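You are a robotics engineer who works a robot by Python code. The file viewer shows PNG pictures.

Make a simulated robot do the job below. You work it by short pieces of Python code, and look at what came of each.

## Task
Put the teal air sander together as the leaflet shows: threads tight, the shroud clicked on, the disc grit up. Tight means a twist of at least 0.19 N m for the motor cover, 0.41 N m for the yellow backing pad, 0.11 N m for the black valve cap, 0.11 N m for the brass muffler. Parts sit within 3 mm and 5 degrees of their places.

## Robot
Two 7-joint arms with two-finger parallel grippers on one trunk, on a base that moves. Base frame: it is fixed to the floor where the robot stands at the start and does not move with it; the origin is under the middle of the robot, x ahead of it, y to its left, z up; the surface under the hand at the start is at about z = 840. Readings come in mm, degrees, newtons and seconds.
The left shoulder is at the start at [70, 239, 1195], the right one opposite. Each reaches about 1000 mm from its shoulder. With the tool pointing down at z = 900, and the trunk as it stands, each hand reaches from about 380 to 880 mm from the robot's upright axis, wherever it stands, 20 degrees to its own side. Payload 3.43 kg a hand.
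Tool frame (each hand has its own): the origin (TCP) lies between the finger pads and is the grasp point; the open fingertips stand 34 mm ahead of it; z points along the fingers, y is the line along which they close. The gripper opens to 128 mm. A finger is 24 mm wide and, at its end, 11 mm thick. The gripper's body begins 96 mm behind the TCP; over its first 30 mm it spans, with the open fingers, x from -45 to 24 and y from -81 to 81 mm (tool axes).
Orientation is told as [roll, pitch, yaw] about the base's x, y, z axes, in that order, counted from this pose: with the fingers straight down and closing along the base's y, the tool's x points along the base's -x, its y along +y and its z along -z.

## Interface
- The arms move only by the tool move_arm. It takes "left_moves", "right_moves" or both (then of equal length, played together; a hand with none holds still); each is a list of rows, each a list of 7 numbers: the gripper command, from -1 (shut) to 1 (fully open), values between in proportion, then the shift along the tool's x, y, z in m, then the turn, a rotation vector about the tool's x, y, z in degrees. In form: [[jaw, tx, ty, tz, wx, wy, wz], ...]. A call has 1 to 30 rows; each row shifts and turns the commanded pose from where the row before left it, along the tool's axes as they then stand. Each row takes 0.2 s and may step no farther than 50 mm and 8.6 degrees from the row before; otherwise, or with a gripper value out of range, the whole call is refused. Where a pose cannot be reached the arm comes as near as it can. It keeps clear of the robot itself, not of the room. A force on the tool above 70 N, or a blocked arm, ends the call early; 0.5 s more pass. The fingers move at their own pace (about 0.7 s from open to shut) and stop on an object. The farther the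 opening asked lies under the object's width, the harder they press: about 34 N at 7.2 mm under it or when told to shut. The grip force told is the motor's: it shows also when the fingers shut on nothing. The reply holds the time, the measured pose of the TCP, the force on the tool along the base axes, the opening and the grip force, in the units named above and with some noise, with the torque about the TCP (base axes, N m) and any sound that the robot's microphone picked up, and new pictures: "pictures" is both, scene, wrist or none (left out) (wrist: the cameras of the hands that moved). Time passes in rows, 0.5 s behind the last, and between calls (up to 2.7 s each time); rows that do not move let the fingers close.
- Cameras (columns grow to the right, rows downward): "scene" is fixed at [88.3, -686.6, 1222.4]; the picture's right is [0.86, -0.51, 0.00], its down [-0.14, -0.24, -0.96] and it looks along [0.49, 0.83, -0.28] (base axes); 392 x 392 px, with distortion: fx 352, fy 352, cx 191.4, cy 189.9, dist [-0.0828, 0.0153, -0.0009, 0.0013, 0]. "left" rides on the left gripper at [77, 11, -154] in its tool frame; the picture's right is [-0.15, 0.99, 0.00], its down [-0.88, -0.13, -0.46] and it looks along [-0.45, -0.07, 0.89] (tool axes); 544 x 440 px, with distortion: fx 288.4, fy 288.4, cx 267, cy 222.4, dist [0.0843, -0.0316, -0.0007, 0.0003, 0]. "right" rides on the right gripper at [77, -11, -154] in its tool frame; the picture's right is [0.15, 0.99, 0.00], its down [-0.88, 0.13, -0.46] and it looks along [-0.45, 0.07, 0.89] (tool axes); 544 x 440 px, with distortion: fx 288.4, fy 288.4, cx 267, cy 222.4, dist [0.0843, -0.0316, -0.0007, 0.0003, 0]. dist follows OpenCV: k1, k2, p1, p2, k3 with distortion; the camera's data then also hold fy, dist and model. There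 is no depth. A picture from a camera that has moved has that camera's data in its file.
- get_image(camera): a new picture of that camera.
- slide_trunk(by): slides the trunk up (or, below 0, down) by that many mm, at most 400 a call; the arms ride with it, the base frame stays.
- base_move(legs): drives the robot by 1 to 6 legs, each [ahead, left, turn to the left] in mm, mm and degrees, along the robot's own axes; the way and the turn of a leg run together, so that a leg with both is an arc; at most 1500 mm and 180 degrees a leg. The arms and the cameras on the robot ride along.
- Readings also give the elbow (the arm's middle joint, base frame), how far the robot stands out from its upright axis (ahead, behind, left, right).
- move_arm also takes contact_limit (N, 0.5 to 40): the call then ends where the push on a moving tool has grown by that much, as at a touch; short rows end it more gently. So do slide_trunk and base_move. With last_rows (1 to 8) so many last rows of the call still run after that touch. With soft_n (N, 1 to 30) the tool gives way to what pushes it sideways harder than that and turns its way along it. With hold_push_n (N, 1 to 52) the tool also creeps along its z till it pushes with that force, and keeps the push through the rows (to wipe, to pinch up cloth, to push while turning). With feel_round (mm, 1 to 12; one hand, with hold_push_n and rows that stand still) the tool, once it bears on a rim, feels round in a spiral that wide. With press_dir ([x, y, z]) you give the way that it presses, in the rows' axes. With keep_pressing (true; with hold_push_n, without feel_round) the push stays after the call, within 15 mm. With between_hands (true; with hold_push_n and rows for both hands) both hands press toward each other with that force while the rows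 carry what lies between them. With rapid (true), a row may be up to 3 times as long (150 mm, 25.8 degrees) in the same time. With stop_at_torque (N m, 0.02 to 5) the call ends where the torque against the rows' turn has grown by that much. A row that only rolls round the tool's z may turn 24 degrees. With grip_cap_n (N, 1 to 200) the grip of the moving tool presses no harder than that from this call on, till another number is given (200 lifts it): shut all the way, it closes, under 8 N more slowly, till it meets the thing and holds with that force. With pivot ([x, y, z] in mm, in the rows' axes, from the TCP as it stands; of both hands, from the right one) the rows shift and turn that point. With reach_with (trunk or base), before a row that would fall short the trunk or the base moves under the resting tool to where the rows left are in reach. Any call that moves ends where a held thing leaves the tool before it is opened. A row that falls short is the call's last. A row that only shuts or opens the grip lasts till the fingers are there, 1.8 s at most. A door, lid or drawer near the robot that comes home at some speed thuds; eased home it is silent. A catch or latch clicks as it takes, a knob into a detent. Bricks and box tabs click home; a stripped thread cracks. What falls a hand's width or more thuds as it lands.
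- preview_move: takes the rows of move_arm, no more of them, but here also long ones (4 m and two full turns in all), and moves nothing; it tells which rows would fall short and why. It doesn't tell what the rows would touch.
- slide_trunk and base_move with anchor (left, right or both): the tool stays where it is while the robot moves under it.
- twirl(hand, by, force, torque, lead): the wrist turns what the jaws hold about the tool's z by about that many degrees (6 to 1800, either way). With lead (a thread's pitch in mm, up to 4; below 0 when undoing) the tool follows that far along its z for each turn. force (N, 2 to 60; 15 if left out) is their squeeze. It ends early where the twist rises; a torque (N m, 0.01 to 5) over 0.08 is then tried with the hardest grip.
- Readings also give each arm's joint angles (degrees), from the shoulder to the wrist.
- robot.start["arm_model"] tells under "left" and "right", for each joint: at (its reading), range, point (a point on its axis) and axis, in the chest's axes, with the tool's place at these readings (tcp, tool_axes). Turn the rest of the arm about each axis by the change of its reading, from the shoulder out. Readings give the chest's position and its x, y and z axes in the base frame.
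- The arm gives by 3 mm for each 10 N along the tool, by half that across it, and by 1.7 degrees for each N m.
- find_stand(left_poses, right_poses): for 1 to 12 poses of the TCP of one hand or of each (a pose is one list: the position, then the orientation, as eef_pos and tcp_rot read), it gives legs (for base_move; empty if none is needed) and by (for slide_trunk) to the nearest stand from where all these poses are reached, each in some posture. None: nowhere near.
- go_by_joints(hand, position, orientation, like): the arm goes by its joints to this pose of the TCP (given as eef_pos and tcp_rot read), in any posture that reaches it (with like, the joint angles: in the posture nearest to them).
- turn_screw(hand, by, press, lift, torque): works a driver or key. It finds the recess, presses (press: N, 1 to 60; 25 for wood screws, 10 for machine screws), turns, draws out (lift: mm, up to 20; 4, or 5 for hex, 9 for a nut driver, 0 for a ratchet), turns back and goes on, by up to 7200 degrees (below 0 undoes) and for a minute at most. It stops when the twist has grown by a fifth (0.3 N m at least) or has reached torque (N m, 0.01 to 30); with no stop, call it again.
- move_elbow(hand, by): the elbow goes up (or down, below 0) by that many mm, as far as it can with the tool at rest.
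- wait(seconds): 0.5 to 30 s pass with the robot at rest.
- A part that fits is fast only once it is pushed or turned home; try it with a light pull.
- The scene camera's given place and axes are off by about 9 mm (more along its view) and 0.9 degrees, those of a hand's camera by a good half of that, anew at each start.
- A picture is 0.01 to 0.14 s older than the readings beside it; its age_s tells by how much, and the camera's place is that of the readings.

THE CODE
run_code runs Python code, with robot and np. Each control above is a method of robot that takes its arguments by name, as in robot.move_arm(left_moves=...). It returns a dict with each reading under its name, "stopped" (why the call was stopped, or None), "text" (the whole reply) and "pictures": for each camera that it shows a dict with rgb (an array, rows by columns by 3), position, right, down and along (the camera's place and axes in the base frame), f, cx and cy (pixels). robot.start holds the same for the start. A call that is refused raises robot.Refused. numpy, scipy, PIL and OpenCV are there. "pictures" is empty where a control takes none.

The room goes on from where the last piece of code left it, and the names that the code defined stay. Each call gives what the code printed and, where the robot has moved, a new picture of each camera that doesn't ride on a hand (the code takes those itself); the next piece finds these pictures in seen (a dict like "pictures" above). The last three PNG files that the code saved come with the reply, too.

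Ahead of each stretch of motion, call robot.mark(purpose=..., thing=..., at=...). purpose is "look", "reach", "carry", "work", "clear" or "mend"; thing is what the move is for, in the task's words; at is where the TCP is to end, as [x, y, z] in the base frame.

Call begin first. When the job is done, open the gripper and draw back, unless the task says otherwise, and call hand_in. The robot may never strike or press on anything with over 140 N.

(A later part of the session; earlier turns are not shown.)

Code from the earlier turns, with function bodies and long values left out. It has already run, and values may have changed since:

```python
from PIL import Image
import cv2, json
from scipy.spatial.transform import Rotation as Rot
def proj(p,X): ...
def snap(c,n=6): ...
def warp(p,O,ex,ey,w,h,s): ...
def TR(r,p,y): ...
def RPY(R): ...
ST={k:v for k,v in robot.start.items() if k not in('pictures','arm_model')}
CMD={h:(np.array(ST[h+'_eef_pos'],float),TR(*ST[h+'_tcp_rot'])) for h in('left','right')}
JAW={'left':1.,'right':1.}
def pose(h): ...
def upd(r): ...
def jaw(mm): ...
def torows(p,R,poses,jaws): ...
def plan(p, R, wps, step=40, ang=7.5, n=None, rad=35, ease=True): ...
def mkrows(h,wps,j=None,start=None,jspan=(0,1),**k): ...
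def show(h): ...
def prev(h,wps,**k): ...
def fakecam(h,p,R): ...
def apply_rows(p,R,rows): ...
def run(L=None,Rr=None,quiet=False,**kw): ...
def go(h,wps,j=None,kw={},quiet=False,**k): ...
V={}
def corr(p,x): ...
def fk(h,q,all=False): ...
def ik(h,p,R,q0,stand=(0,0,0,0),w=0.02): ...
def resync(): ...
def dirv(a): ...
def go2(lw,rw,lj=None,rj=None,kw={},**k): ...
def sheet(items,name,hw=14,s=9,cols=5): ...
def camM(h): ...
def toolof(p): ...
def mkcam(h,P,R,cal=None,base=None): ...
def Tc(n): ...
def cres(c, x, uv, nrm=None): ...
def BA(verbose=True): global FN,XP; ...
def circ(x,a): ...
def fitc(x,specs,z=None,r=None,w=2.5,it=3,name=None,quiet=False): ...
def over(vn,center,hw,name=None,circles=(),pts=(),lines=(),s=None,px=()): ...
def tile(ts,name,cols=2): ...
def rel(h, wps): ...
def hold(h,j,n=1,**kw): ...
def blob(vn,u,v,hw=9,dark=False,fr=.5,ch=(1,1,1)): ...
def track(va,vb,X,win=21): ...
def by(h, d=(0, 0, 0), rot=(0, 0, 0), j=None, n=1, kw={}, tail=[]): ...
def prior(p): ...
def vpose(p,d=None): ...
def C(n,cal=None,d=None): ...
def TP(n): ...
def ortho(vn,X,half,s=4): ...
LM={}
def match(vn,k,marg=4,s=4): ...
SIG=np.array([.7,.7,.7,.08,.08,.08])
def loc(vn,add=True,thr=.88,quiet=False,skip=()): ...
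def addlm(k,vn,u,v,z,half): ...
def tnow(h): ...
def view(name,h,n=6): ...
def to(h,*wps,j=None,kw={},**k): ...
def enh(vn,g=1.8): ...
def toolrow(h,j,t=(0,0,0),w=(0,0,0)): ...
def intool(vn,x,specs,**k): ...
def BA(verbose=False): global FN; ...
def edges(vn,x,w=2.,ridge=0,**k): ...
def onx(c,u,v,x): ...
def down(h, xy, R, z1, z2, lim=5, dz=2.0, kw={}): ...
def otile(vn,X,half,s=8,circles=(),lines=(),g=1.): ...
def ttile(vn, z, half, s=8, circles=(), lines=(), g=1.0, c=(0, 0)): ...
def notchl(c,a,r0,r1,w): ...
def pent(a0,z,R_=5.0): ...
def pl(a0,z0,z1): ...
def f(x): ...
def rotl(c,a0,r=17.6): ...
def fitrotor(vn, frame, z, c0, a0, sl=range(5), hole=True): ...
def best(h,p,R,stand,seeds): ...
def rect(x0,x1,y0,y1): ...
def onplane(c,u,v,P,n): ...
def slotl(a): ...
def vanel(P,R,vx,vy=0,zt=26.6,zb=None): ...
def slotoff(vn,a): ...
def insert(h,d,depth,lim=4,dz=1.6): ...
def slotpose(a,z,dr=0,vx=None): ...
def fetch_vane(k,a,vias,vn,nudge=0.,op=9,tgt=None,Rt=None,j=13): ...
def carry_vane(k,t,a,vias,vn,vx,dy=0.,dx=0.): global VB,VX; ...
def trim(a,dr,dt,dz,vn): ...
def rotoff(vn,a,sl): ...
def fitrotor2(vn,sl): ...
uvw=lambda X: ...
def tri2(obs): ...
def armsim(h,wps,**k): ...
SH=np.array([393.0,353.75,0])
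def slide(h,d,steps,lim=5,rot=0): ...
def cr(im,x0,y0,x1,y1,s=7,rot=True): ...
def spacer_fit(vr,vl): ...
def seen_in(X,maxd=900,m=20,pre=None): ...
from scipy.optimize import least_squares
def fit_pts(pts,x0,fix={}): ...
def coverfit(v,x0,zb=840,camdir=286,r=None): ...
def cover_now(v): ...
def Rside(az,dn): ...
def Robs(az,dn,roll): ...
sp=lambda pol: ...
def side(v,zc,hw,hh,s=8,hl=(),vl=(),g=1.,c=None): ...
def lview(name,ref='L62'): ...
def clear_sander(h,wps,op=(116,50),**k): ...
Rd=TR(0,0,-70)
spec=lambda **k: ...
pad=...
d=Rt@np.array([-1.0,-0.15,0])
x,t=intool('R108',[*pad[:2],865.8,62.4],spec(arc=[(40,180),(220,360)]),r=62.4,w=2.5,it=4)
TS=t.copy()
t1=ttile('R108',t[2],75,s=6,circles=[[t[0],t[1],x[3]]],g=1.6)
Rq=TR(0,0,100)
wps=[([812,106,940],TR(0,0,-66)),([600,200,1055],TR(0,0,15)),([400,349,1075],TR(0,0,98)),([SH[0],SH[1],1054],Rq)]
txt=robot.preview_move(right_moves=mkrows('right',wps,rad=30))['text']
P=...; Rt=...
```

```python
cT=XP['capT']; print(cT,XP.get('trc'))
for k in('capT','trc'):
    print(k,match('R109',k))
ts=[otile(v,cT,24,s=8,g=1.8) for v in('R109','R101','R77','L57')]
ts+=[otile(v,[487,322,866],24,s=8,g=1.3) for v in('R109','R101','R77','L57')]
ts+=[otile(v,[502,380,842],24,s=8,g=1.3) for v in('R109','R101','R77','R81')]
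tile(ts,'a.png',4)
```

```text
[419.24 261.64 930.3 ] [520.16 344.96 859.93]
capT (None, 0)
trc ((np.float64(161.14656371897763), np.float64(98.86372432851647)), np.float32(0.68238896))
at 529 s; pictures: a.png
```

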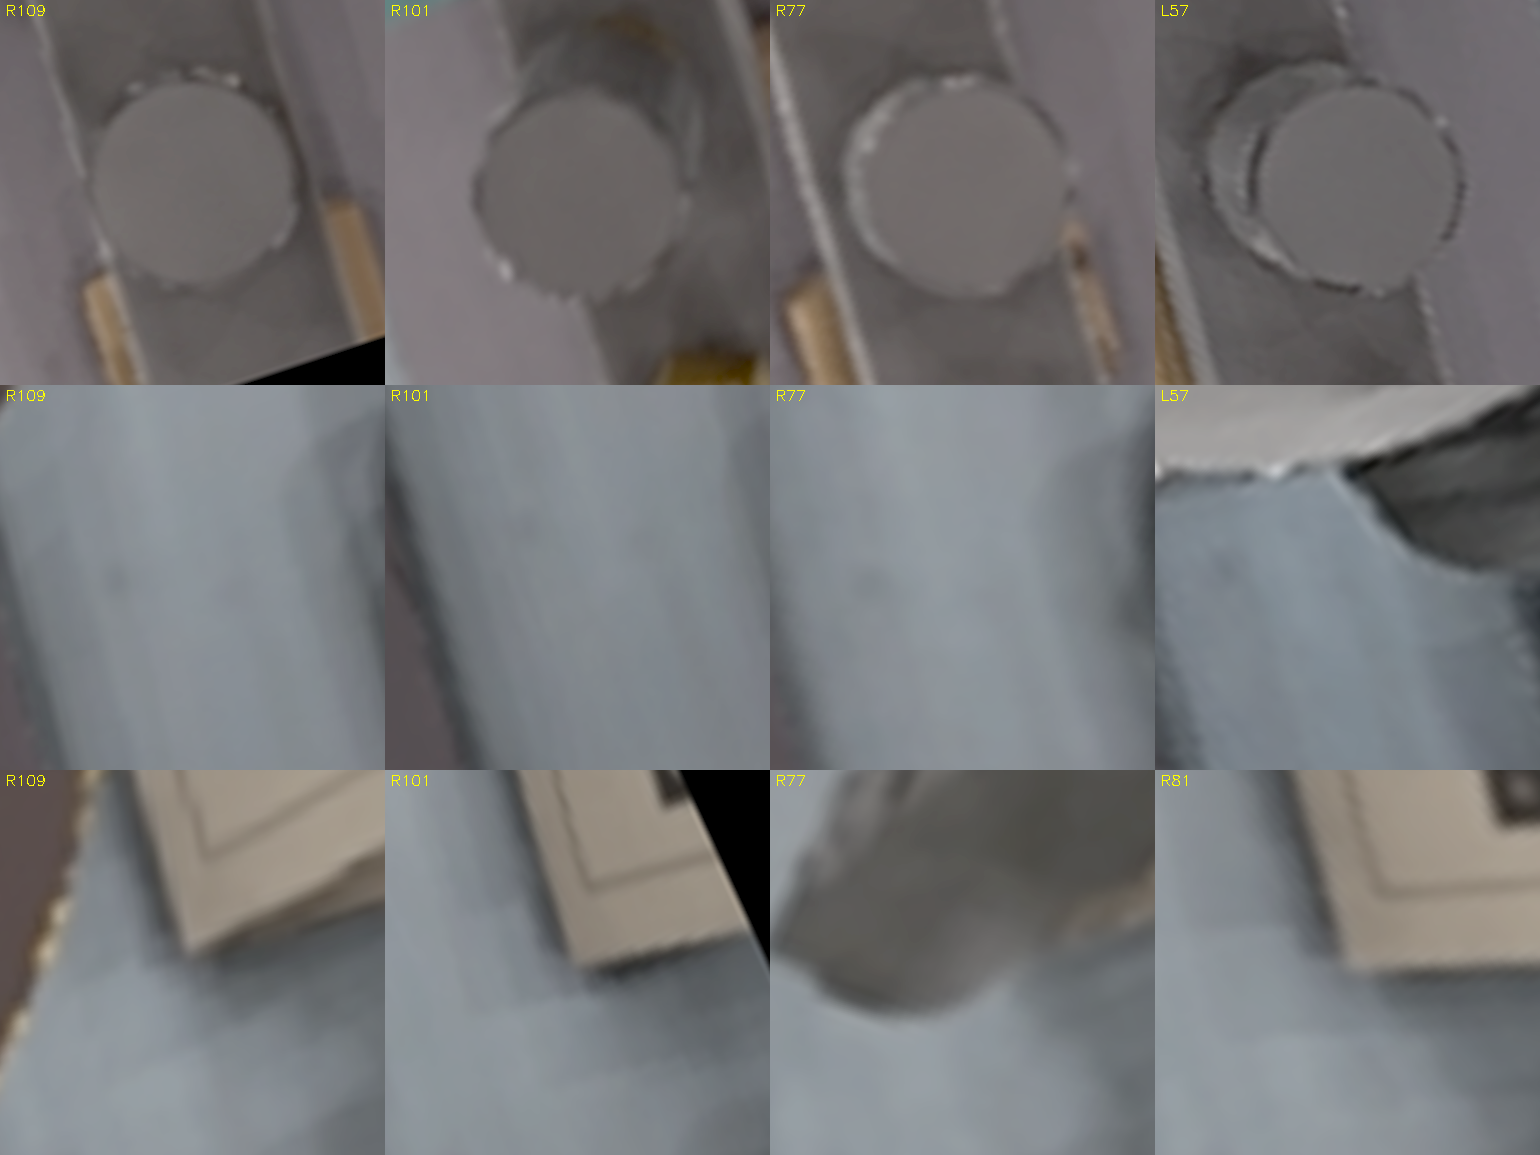

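```python
O=np.array([502,380,842.]); e1=np.array([-119,401,0.]); e1/=np.linalg.norm(e1); e2=np.array([145,41,262.]); e2-=e1*(e2@e1); e2/=np.linalg.norm(e2)
def lw_(v,s=3): return warp(C(v),O-10*e1+170*e2,e1,-e2,200,180,s)
tile([lw_(v) for v in('R109','R81','R94','L60','L57','R77')],'a.png',3)
```

```text
at 529 s; pictures: a.png
```

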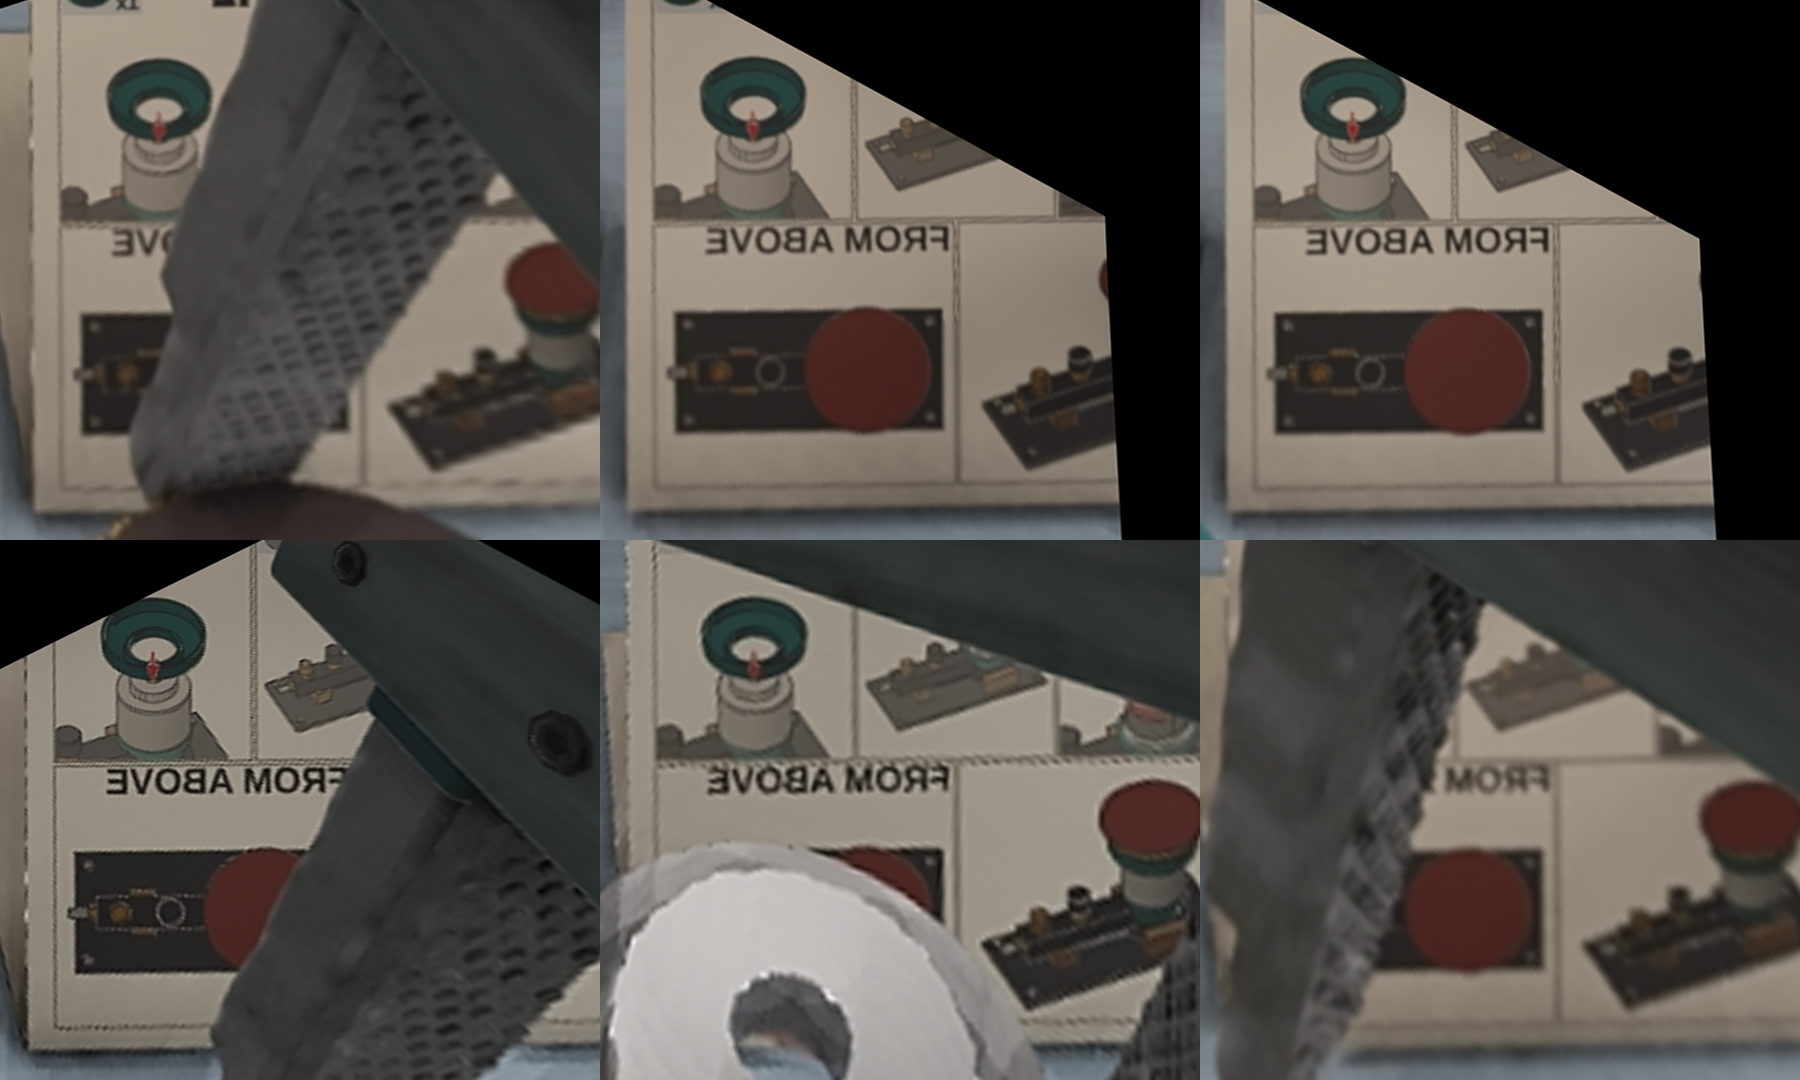

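```python
def leafpts(vn,refs=('R81','R94','L57','L60'),thr=.9):
    out=[]; s=4; hw=11; m=5
    for a in range(8,190,14):
        for b in range(8,165,14):
            Xc=O+a*e1+b*e2
            def patch(v,h): return cv2.cvtColor(warp(C(v),Xc-h*e1+h*e2,e1,-e2,2*h+1/s,2*h+1/s,s),cv2.COLOR_RGB2GRAY).astype(np.float32)
            T0=patch(vn,hw+m)
            if T0.min()<3: continue
            sh=[]
            for rf in refs:
                T=patch(rf,hw)
                if T.std()<14 or T.min()<3: continue
                gx,gy=np.gradient(cv2.GaussianBlur(T,(0,0),3)); ev=np.linalg.eigvalsh(np.cov(gx.ravel(),gy.ravel()))
                if ev[0]<.2*ev[1]: continue
                M=cv2.matchTemplate(cv2.GaussianBlur(T0,(0,0),2),cv2.GaussianBlur(T,(0,0),2),cv2.TM_CCOEFF_NORMED); i,j=np.unravel_index(M.argmax(),M.shape)
                if M.max()>thr and 0<i<M.shape[0]-1 and 0<j<M.shape[1]-1:
                    f=lambda a_,b_,c_:(a_-c_)/(2*(a_-2*b_+c_))
                    sh.append(((j+f(*M[i,j-1:j+2]))/s-m,(i+f(*M[i-1:i+2,j]))/s-m))
            if len(sh)>=2:
                d=np.median(sh,0); out.append((Xc,proj(C(vn),Xc+d[0]*e1-d[1]*e2)[0],d))
    return out
capx=fitc([*cT[:2],930.3,12.4],{v:dict(n=48) for v in('R101','R77','L57','R103')},z=930.3,w=1.2); 
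def loc2(vn,cap=True,extra=()):
    L_=leafpts(vn); X=[l[0] for l in L_]; uv=[l[1] for l in L_]; w=[.5]*len(L_)
    if cap:
        c=fitc(capx,{vn:dict(n=48)},z=capx[2],r=capx[3],w=2,quiet=True); X.append(capx[:3]); uv.append(proj(C(vn),c[:3])[0]); w.append(.2)
    for k in LM:
        u,q=match(vn,k)
        if q>.88: X.append(XP[k]); uv.append(u); w.append(.25)
    X=np.array(X); uv=np.array(uv); w=np.array(w)[:,None]
    f=lambda d:np.r_[((proj(C(vn,None,d),X)-uv)/w).ravel(),d/SIG/1.3]
    s=least_squares(f,V[vn]['d'],loss='soft_l1',f_scale=1.5); V[vn]['d']=s.x; res=proj(C(vn),X)-uv
    P,R_=TP(vn); print(vn,'n',len(L_),len(X),'d',s.x,'res',np.abs(res).mean(0),res[len(L_):].round(2).tolist(),'pose',P,RPY(R_)); return P,R_
print(SIG)
P,Rt=loc2('R109'); X=P+Rt@TS; print('pad top',X,'hub bottom',P+Rt@(TS+[0,0,26]))
x,t=intool('R109',[*X,62.4],spec(arc=[(30,170),(210,350)]),r=62.4,w=2,it=4); print(x,t)
```

```text
[419.43 261.67 930.3   13.07] rms {'R101': (42, 0.41), 'R77': (38, 0.26), 'L57': (36, 0.35), 'R103': (34, 0.46)}
[0.7  0.7  0.7  0.08 0.08 0.08]
R109 n 26 27 d [ 0.96 -0.48 -0.36 -0.05  0.05 -0.24] res [0.24 0.23] [[-0.01, 0.48]] pose [ 393.12  352.01 1054.05] [  0.3   -0.1  100.01]
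pad top [ 392.94  352.04 1029.26] hub bottom [ 392.8   352.07 1003.26]
[ 392.82  351.96 1029.12   62.4 ] [ 0.04  0.18 24.93]
at 529 s; pictures: none, as the robot has not moved
```

```python
by('right',[0.35,1.9,-5],rot=(-0.25,0.1,0),kw=dict(contact_limit=4))
view('R110','right'); lview('L74')
P,Rt=loc2('R110'); X=P+Rt@TS; print('pad top',X,'hub bottom',P+Rt@(TS+[0,0,26]))
Image.fromarray(side('L74',1005,82,36,s=9,g=1.4,vl=(0,),hl=(X[2],X[2]-26))).save('b.png')
```

```text
right pos [ 392.5  354.8 1047.3] rot [ -0.1   0.4 100.1] F [-0.2, 0.4, -2.2] T [-0.01, 0.0, 0.05] open 123.5 grip 25.7 q [89.7, -1.6, -122.1, 129.5, -112.0, 66.3, -129.3] stop None
   err [ 0.12  0.89 -0.23]
    ["right joints allow a turn about the tool's z of: [320.0, -60.0]"]
R110 n 25 26 d [-0.08 -0.27  0.62 -0.01  0.09 -0.08] res [0.25 0.24] [[-0.02, 0.3]] pose [ 392.37  354.49 1047.7 ] [ -0.01   0.31 100.04]
pad top [ 392.35  354.37 1022.91] hub bottom [392.38 354.23 996.91]
at 531 s; pictures: scene, b.png
```

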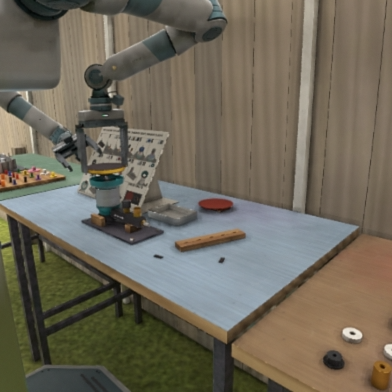

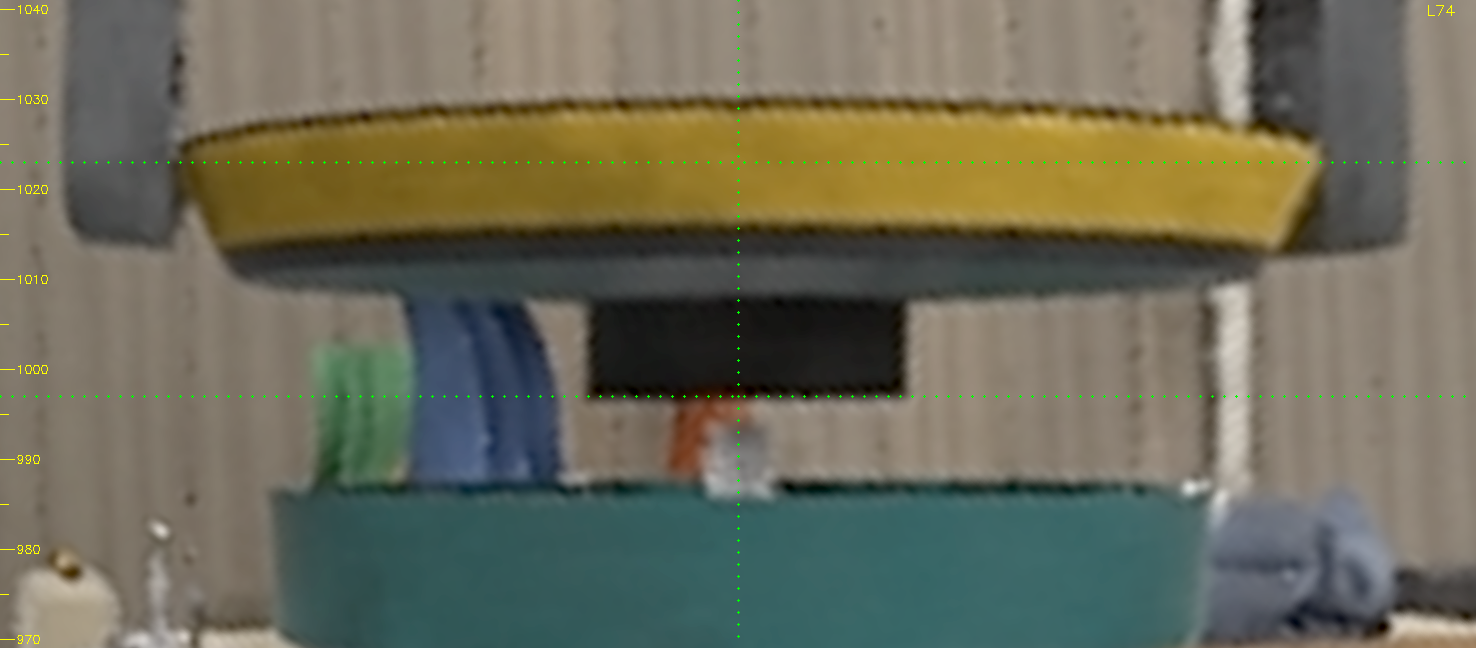

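```python
print(Rt[:,2]*57.3)
p,R_=CMD['right']; tilt=np.cross(Rt[:,2],[0,0,-1.]); R2=Rot.from_rotvec(tilt*.7).as_matrix()@R_
d=np.array([0.75,-0.45,0])-np.cross(tilt*.7,Rt[:,2]*51); d[2]=0; print(d)
poses=[(p+d-[0,0,z],R2) for z in np.r_[0,np.arange(0,15.1,1.25)]]
r=run(Rr=torows(p,R_,poses,[-1]*len(poses)),contact_limit=5)
view('R111','right'); lview('L75')
P,Rt=loc2('R111'); X=P+Rt@TS; print('pad top',X,'hub bottom',P+Rt@(TS+[0,0,26]))
Image.fromarray(side('L75',1000,82,36,s=9,g=1.4,vl=(0,),hl=(X[2],X[2]-26))).save('b.png')
```

```text
[  0.06  -0.3  -57.3 ]
[ 0.79 -0.64  0.  ]
right pos [ 392.6  354.9 1041.5] rot [ -0.1   0.3 100.1] F [0.7, 2.3, -0.3] T [0.0, 0.04, 0.08] open 123.5 grip 25.4 q [89.0, -1.5, -122.7, 129.0, -112.9, 66.1, -129.4] stop stopped in row 9 (right hand): the force on the tool changed by as much as was asked; the commanded pose now lies on the row's line, as far along as the tool got
   err [0. 0. 0.]
    ["right joints allow a turn about the tool's z of: [330.0, -60.0]", "stopped in row 9 (right hand): the force on the tool changed by as much as was asked; the commanded pose now lies on the row's line, as far along as the tool got"]
R111 n 26 27 d [ 0.64 -0.6   0.01 -0.04  0.07 -0.15] res [0.25 0.22] [[-0.01, 0.43]] pose [ 393.03  354.25 1041.69] [ -0.01   0.27 100.02]
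pad top [ 393.01  354.15 1016.9 ] hub bottom [393.04 354.03 990.9 ]
at 533 s; pictures: scene, b.png
```

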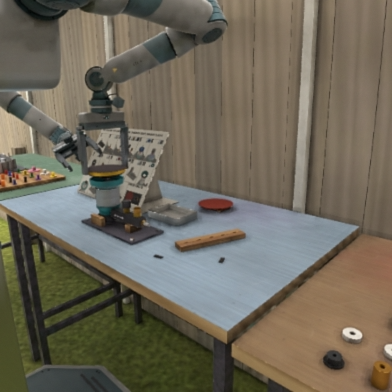

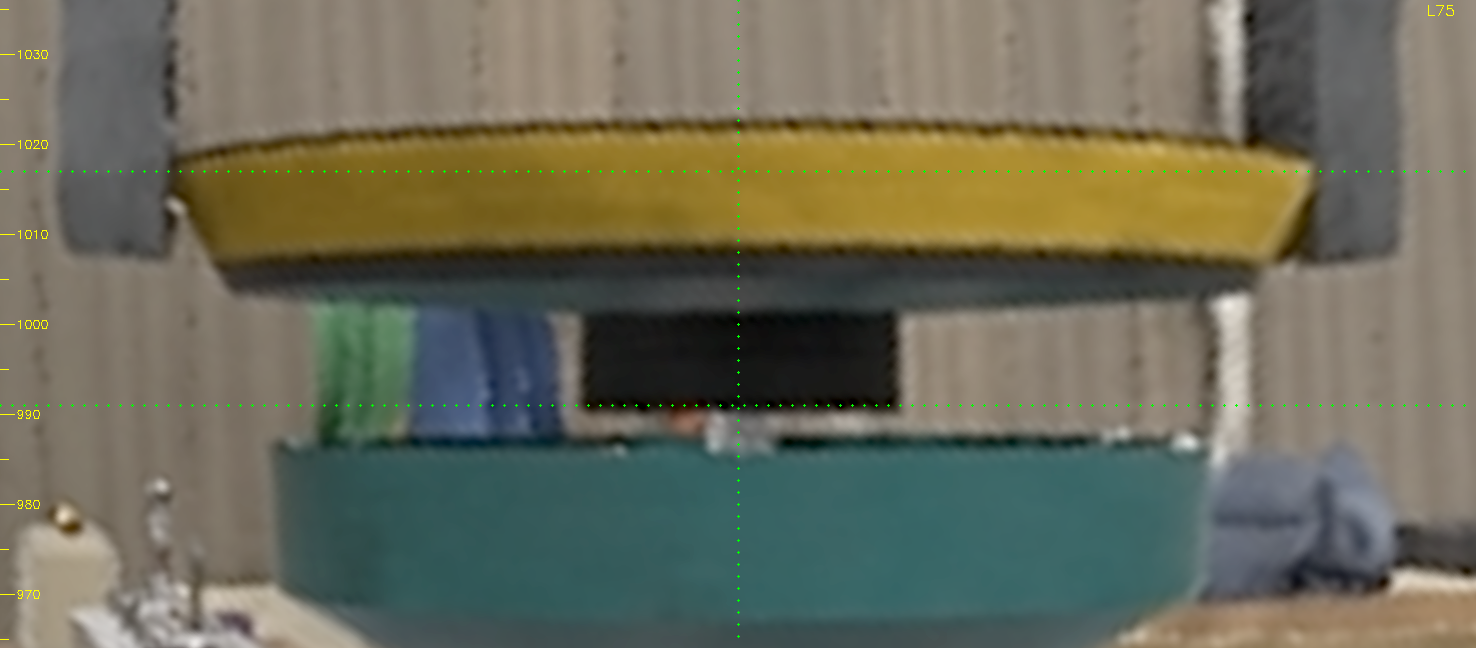

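```python
robot.mark(purpose='work',thing='backing pad',at=[393,353.8,1034])
h='right'
r=run(Rr=[toolrow(h,-1)]*2+[toolrow(h,-1,w=(0,0,12))]*25,hold_push_n=5,stop_at_torque=.2,grip_cap_n=25)
print(ST['right_elbow'])
view('R112','right'); lview('L76')
P,Rt=loc2('R112'); X=P+Rt@TS; print('pad top',X,'hub bottom',P+Rt@(TS+[0,0,26]))
Image.fromarray(side('L76',1000,82,36,s=9,g=1.4,vl=(0,),hl=(X[2],X[2]-26))).save('b.png')
Image.fromarray(cv2.resize(V['R112']['rgb'],None,fx=2,fy=2,interpolation=cv2.INTER_CUBIC)).save('a.png')
```

```text
right pos [ 392.5  353.1 1039.7] rot [  0.   -0.1 160.2] F [-2.9, 1.3, 2.0] T [0.18, 0.12, 0.15] open 123.6 grip 20.9 q [43.5, 9.0, -81.2, 129.0, -128.9, 116.2, 141.5] stop None
   err [0. 0. 0.]
    ["right joints allow a turn about the tool's z of: [30.0, -360.0]"]
[536.0, 73.6, 1148.4]
R112 n 20 22 d [ 0.78  0.05  0.36 -0.01  0.06  0.01] res [0.13 0.2 ] [[-0.12, -0.26], [0.04, 0.7]] pose [ 393.35  353.48 1040.64] [ -0.    -0.2  160.21]
pad top [ 393.23  353.48 1015.85] hub bottom [393.15 353.51 989.85]
at 539 s; pictures: scene, b.png, a.png
```

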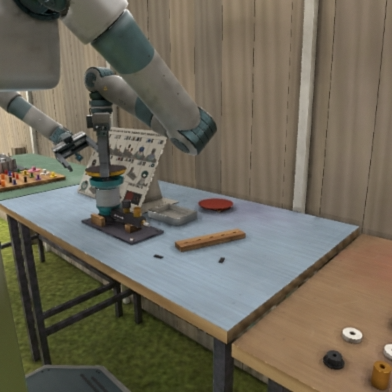

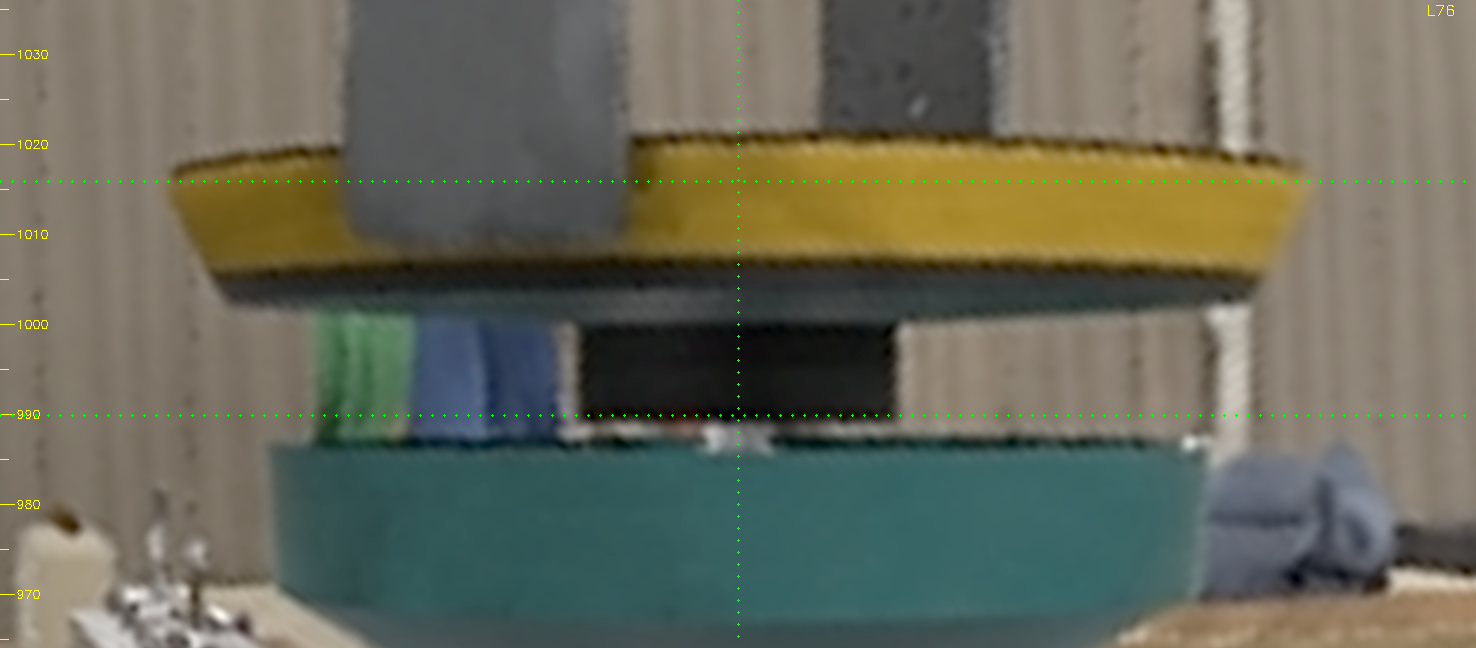

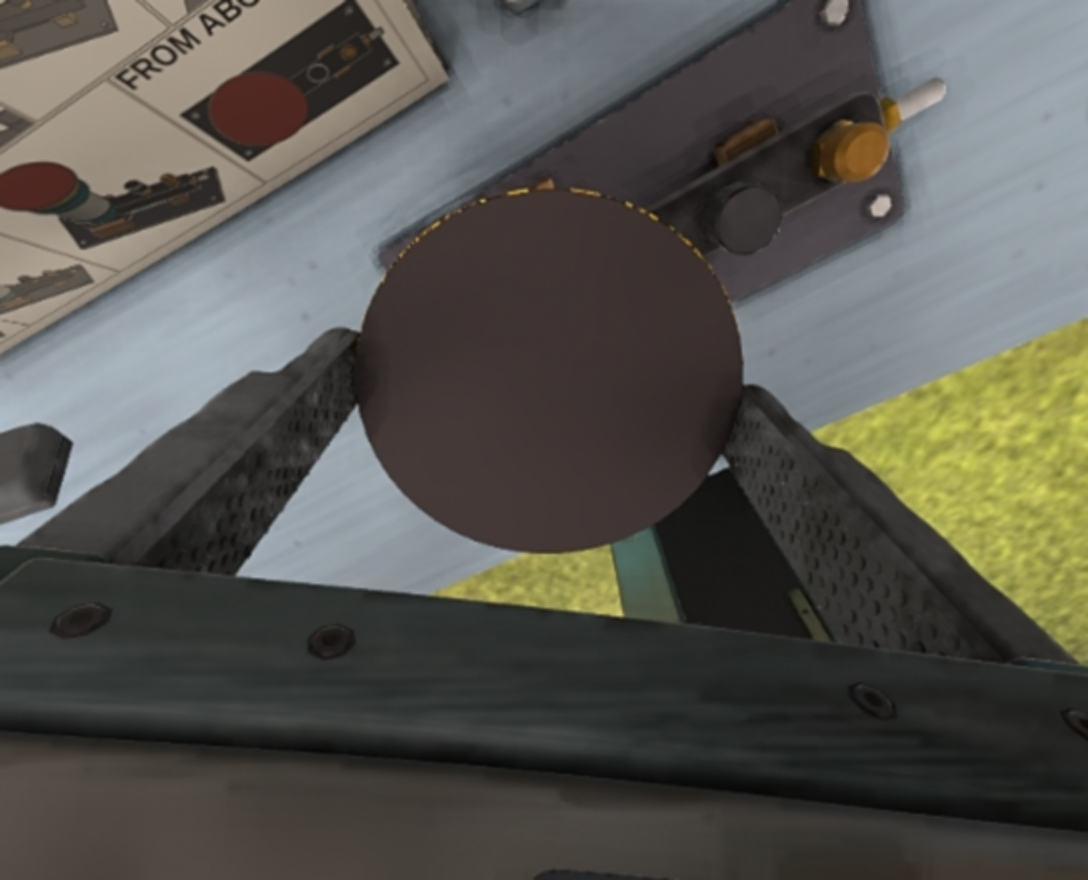

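```python
r=robot.twirl(hand='right',by=1500,force=15,torque=0.56,lead=1.5); upd(r); resync(); print(r['text'])
JAW['right']=min(1,jaw(ST['right_opening']))
view('R113','right'); lview('L77')
Image.fromarray(side('L77',1000,82,36,s=9,g=1.4,vl=(0,),hl=(1009.5,))).save('b.png')
Image.fromarray(cv2.resize(V['R113']['rgb'],None,fx=2,fy=2,interpolation=cv2.INTER_CUBIC)).save('a.png')
```

```text
clock: 601.3
left_eef_pos: [362.4, 518.1, 1034.2]
left_tcp_rot: [65.3, -62.5, -152.9]
left_ft_force: [-0.5, 0.8, 0.5]
left_mean force: [0.14, 0.09, 0.07]
left_wrist_torque: [0.0, -0.01, 0.0]
left_opening: 102.7
left_grasp_force: 0.0
left_joint angles: [32.2, 67.3, -83.1, 108.5, 156.5, -48.8, -152.2]
left_elbow: [117.7, 888.9, 1289.8]
right_eef_pos: [392.5, 353.0, 1036.1]
right_tcp_rot: [-0.8, -0.7, 149.8]
right_ft_force: [-1.1, -0.2, -0.9]
right_mean force: [-0.7, -0.26, -0.45]
right_wrist_torque: [0.04, 0.01, 0.0]
right_opening: 127.8
right_grasp_force: 0.1
right_joint angles: [43.0, 9.7, -81.3, 129.2, -130.1, 115.2, 151.2]
right_elbow: [531.6, 67.0, 1142.7]
trunk travel left (down, up): [-933.0, 7.0]
robot x, y, heading: [109.7, 241.3, 14.9]
stands out: [451.0, 299.0, 700.0, 356.0]
chest position: [109.1, 245.0, 1453.8]
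chest axes: [[0.9658, 0.2591, -0.0027], [-0.2591, 0.9658, -0.0017], [0.0022, 0.0024, 1.0]]
fingers rolled: 1090.0
strokes: 7
at 601 s; pictures: scene, b.png, a.png
```

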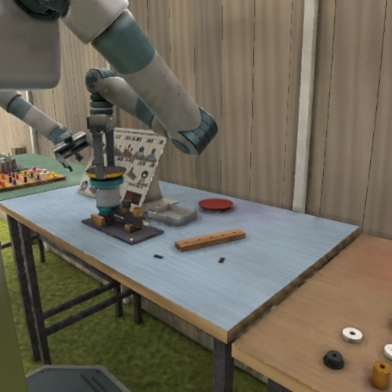

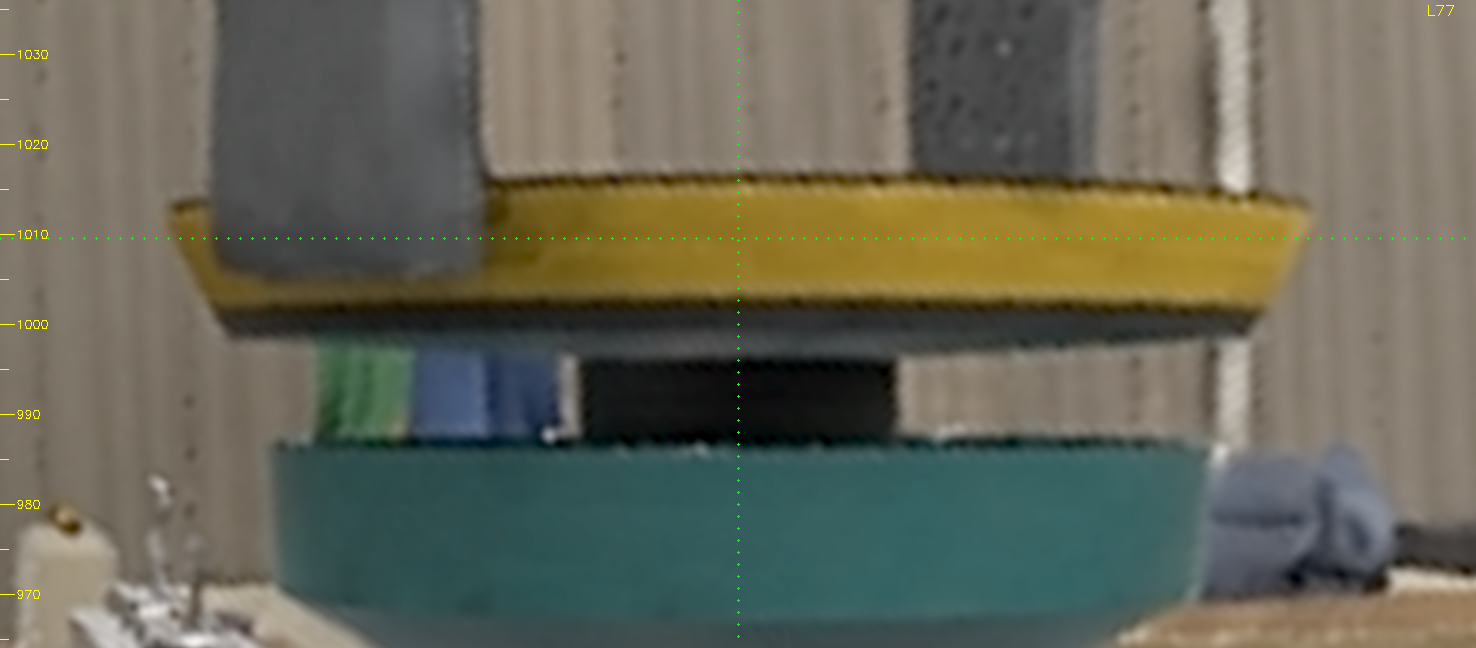

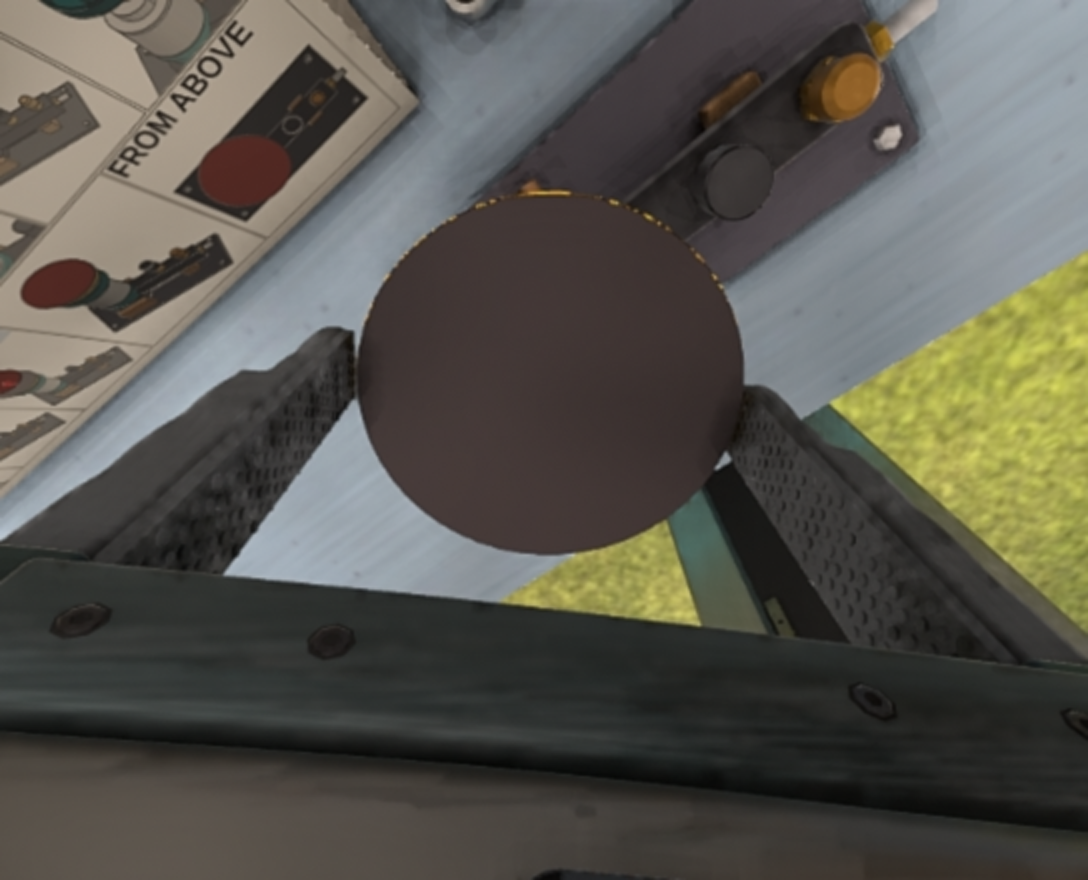

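```python
r=robot.twirl(hand='right',by=900,force=15,torque=0.56,lead=1.5); upd(r); resync(); print('\n'.join(l for l in r['text'].split('\n') if not l.startswith('left')))
JAW['right']=min(1,jaw(ST['right_opening']))
view('R114','right'); lview('L78')
Image.fromarray(side('L78',1000,82,36,s=9,g=1.4,vl=(0,),hl=(1009.5,))).save('b.png')
Image.fromarray(cv2.resize(V['R114']['rgb'],None,fx=2,fy=2,interpolation=cv2.INTER_CUBIC)).save('a.png')
```

```text
clock: 618.8
right_eef_pos: [392.6, 352.5, 1036.4]
right_tcp_rot: [0.8, 0.4, -13.9]
right_ft_force: [-0.2, 0.5, 0.0]
right_mean force: [0.13, 0.42, -0.35]
right_wrist_torque: [-0.01, -0.05, 0.02]
right_opening: 127.8
right_grasp_force: 0.1
right_joint angles: [75.6, 5.8, -111.8, 129.3, -116.7, 81.3, -22.9]
right_elbow: [638.6, 123.3, 1336.1]
trunk travel left (down, up): [-933.0, 7.0]
robot x, y, heading: [109.7, 241.3, 14.9]
stands out: [571.0, 299.0, 701.0, 336.0]
chest position: [109.4, 245.1, 1453.8]
chest axes: [[0.9658, 0.2591, -0.003], [-0.2591, 0.9658, -0.0018], [0.0025, 0.0025, 1.0]]
fingers rolled: 37.0
strokes: 2
stopped: the twist at the wrist rose to the torque asked for
at 619 s; pictures: scene, b.png, a.png
```

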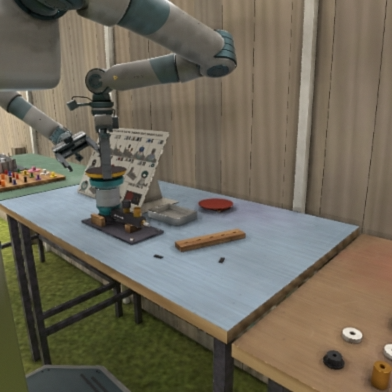

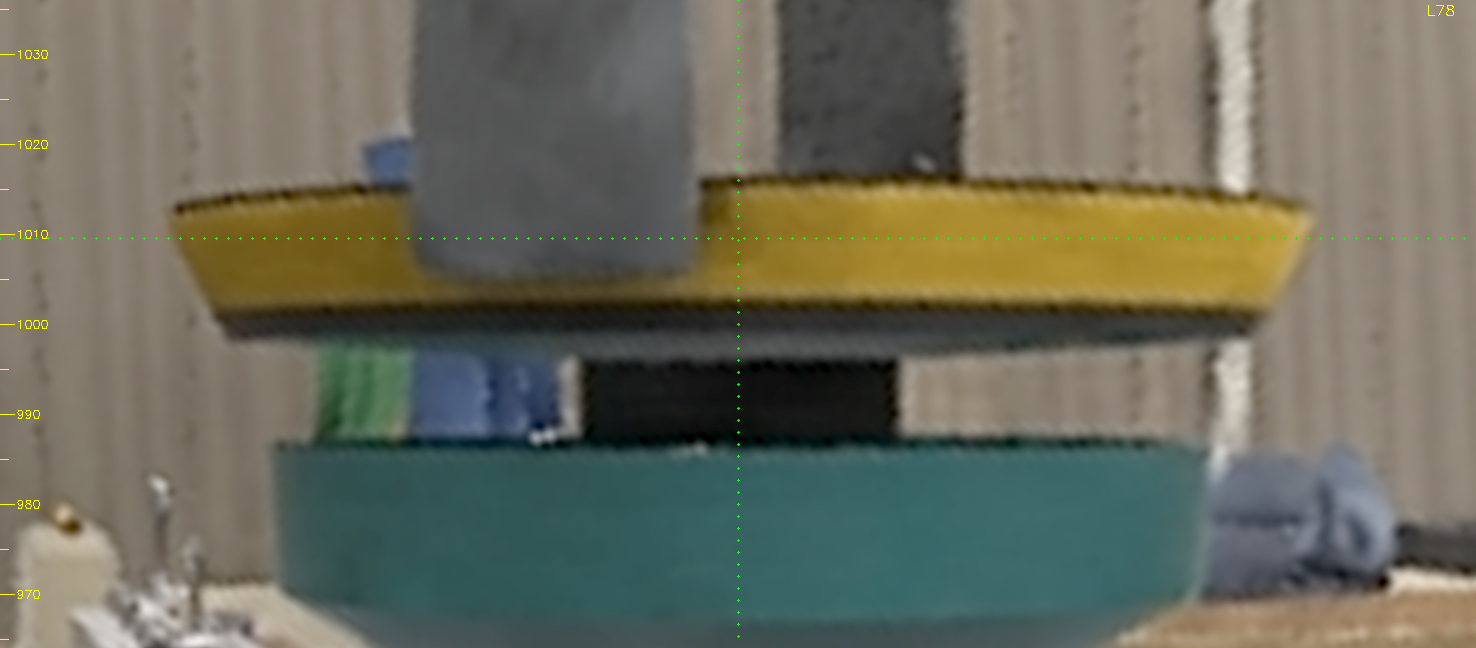

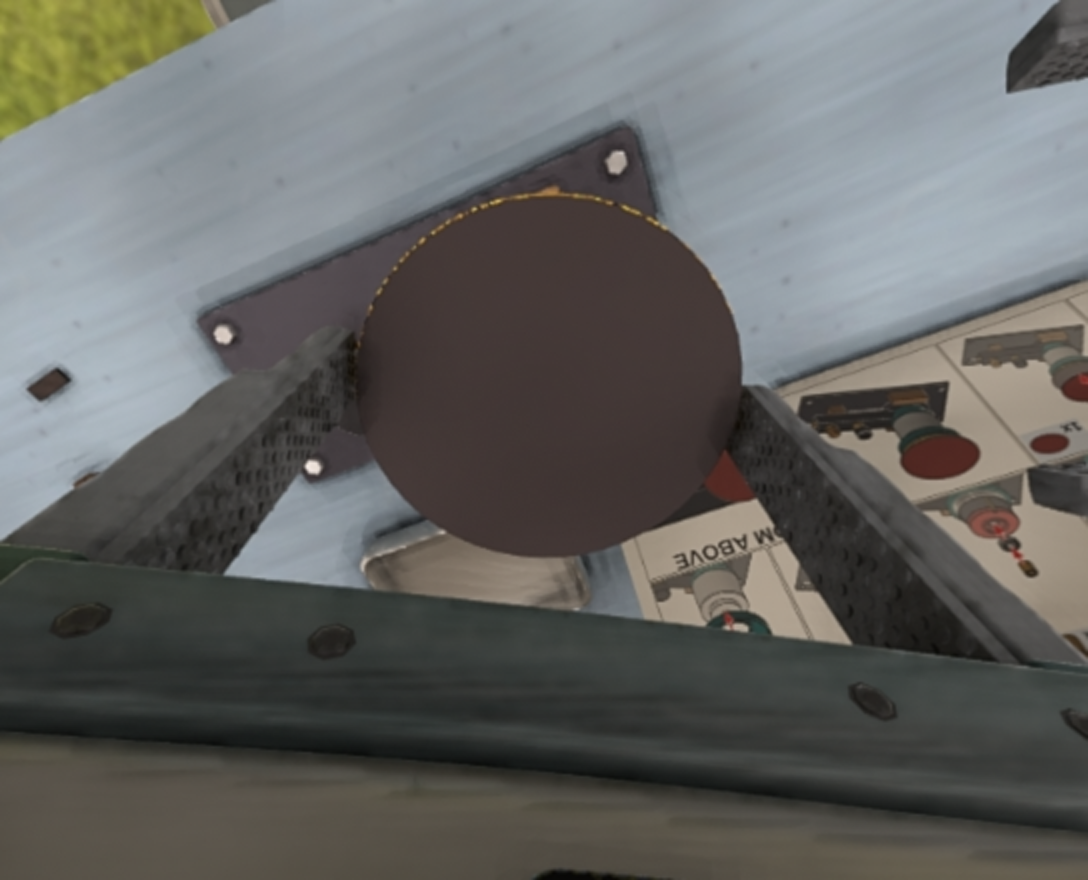

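```python
sp=lambda **k:dict(ch=[-1,.5,1],n=96,**k)
disc=fitc([757,309,858,62.4],{'R68':sp(),'R2':sp(),'R81':sp(),'R77':sp(),'R67':sp(),'L57':sp(arc=[(200,380)]),'L46':sp(arc=[(-110,-10)])},w=3.5,it=5)
ts=[over(v,disc[:3],hw,s=s,circles=[disc]) for v,hw,s in(('R68',90,3),('R81',55,5),('L46',50,6))]
tile(ts,'a.png',3)
sc=robot.get_image(camera='scene')['pictures']['scene']['rgb']
Image.fromarray(cv2.resize(sc[185:225,185:245],None,fx=14,fy=14,interpolation=cv2.INTER_CUBIC)).save('b.png')
```

```text
[765.1  305.02 856.14  62.48] rms {'R68': (33, 0.72), 'R2': (96, 0.3), 'R81': (85, 0.31), 'R77': (53, 0.12), 'R67': (81, 0.2), 'L57': (49, 0.1), 'L46': (15, 0.2)}
at 619 s; pictures: a.png, b.png
```

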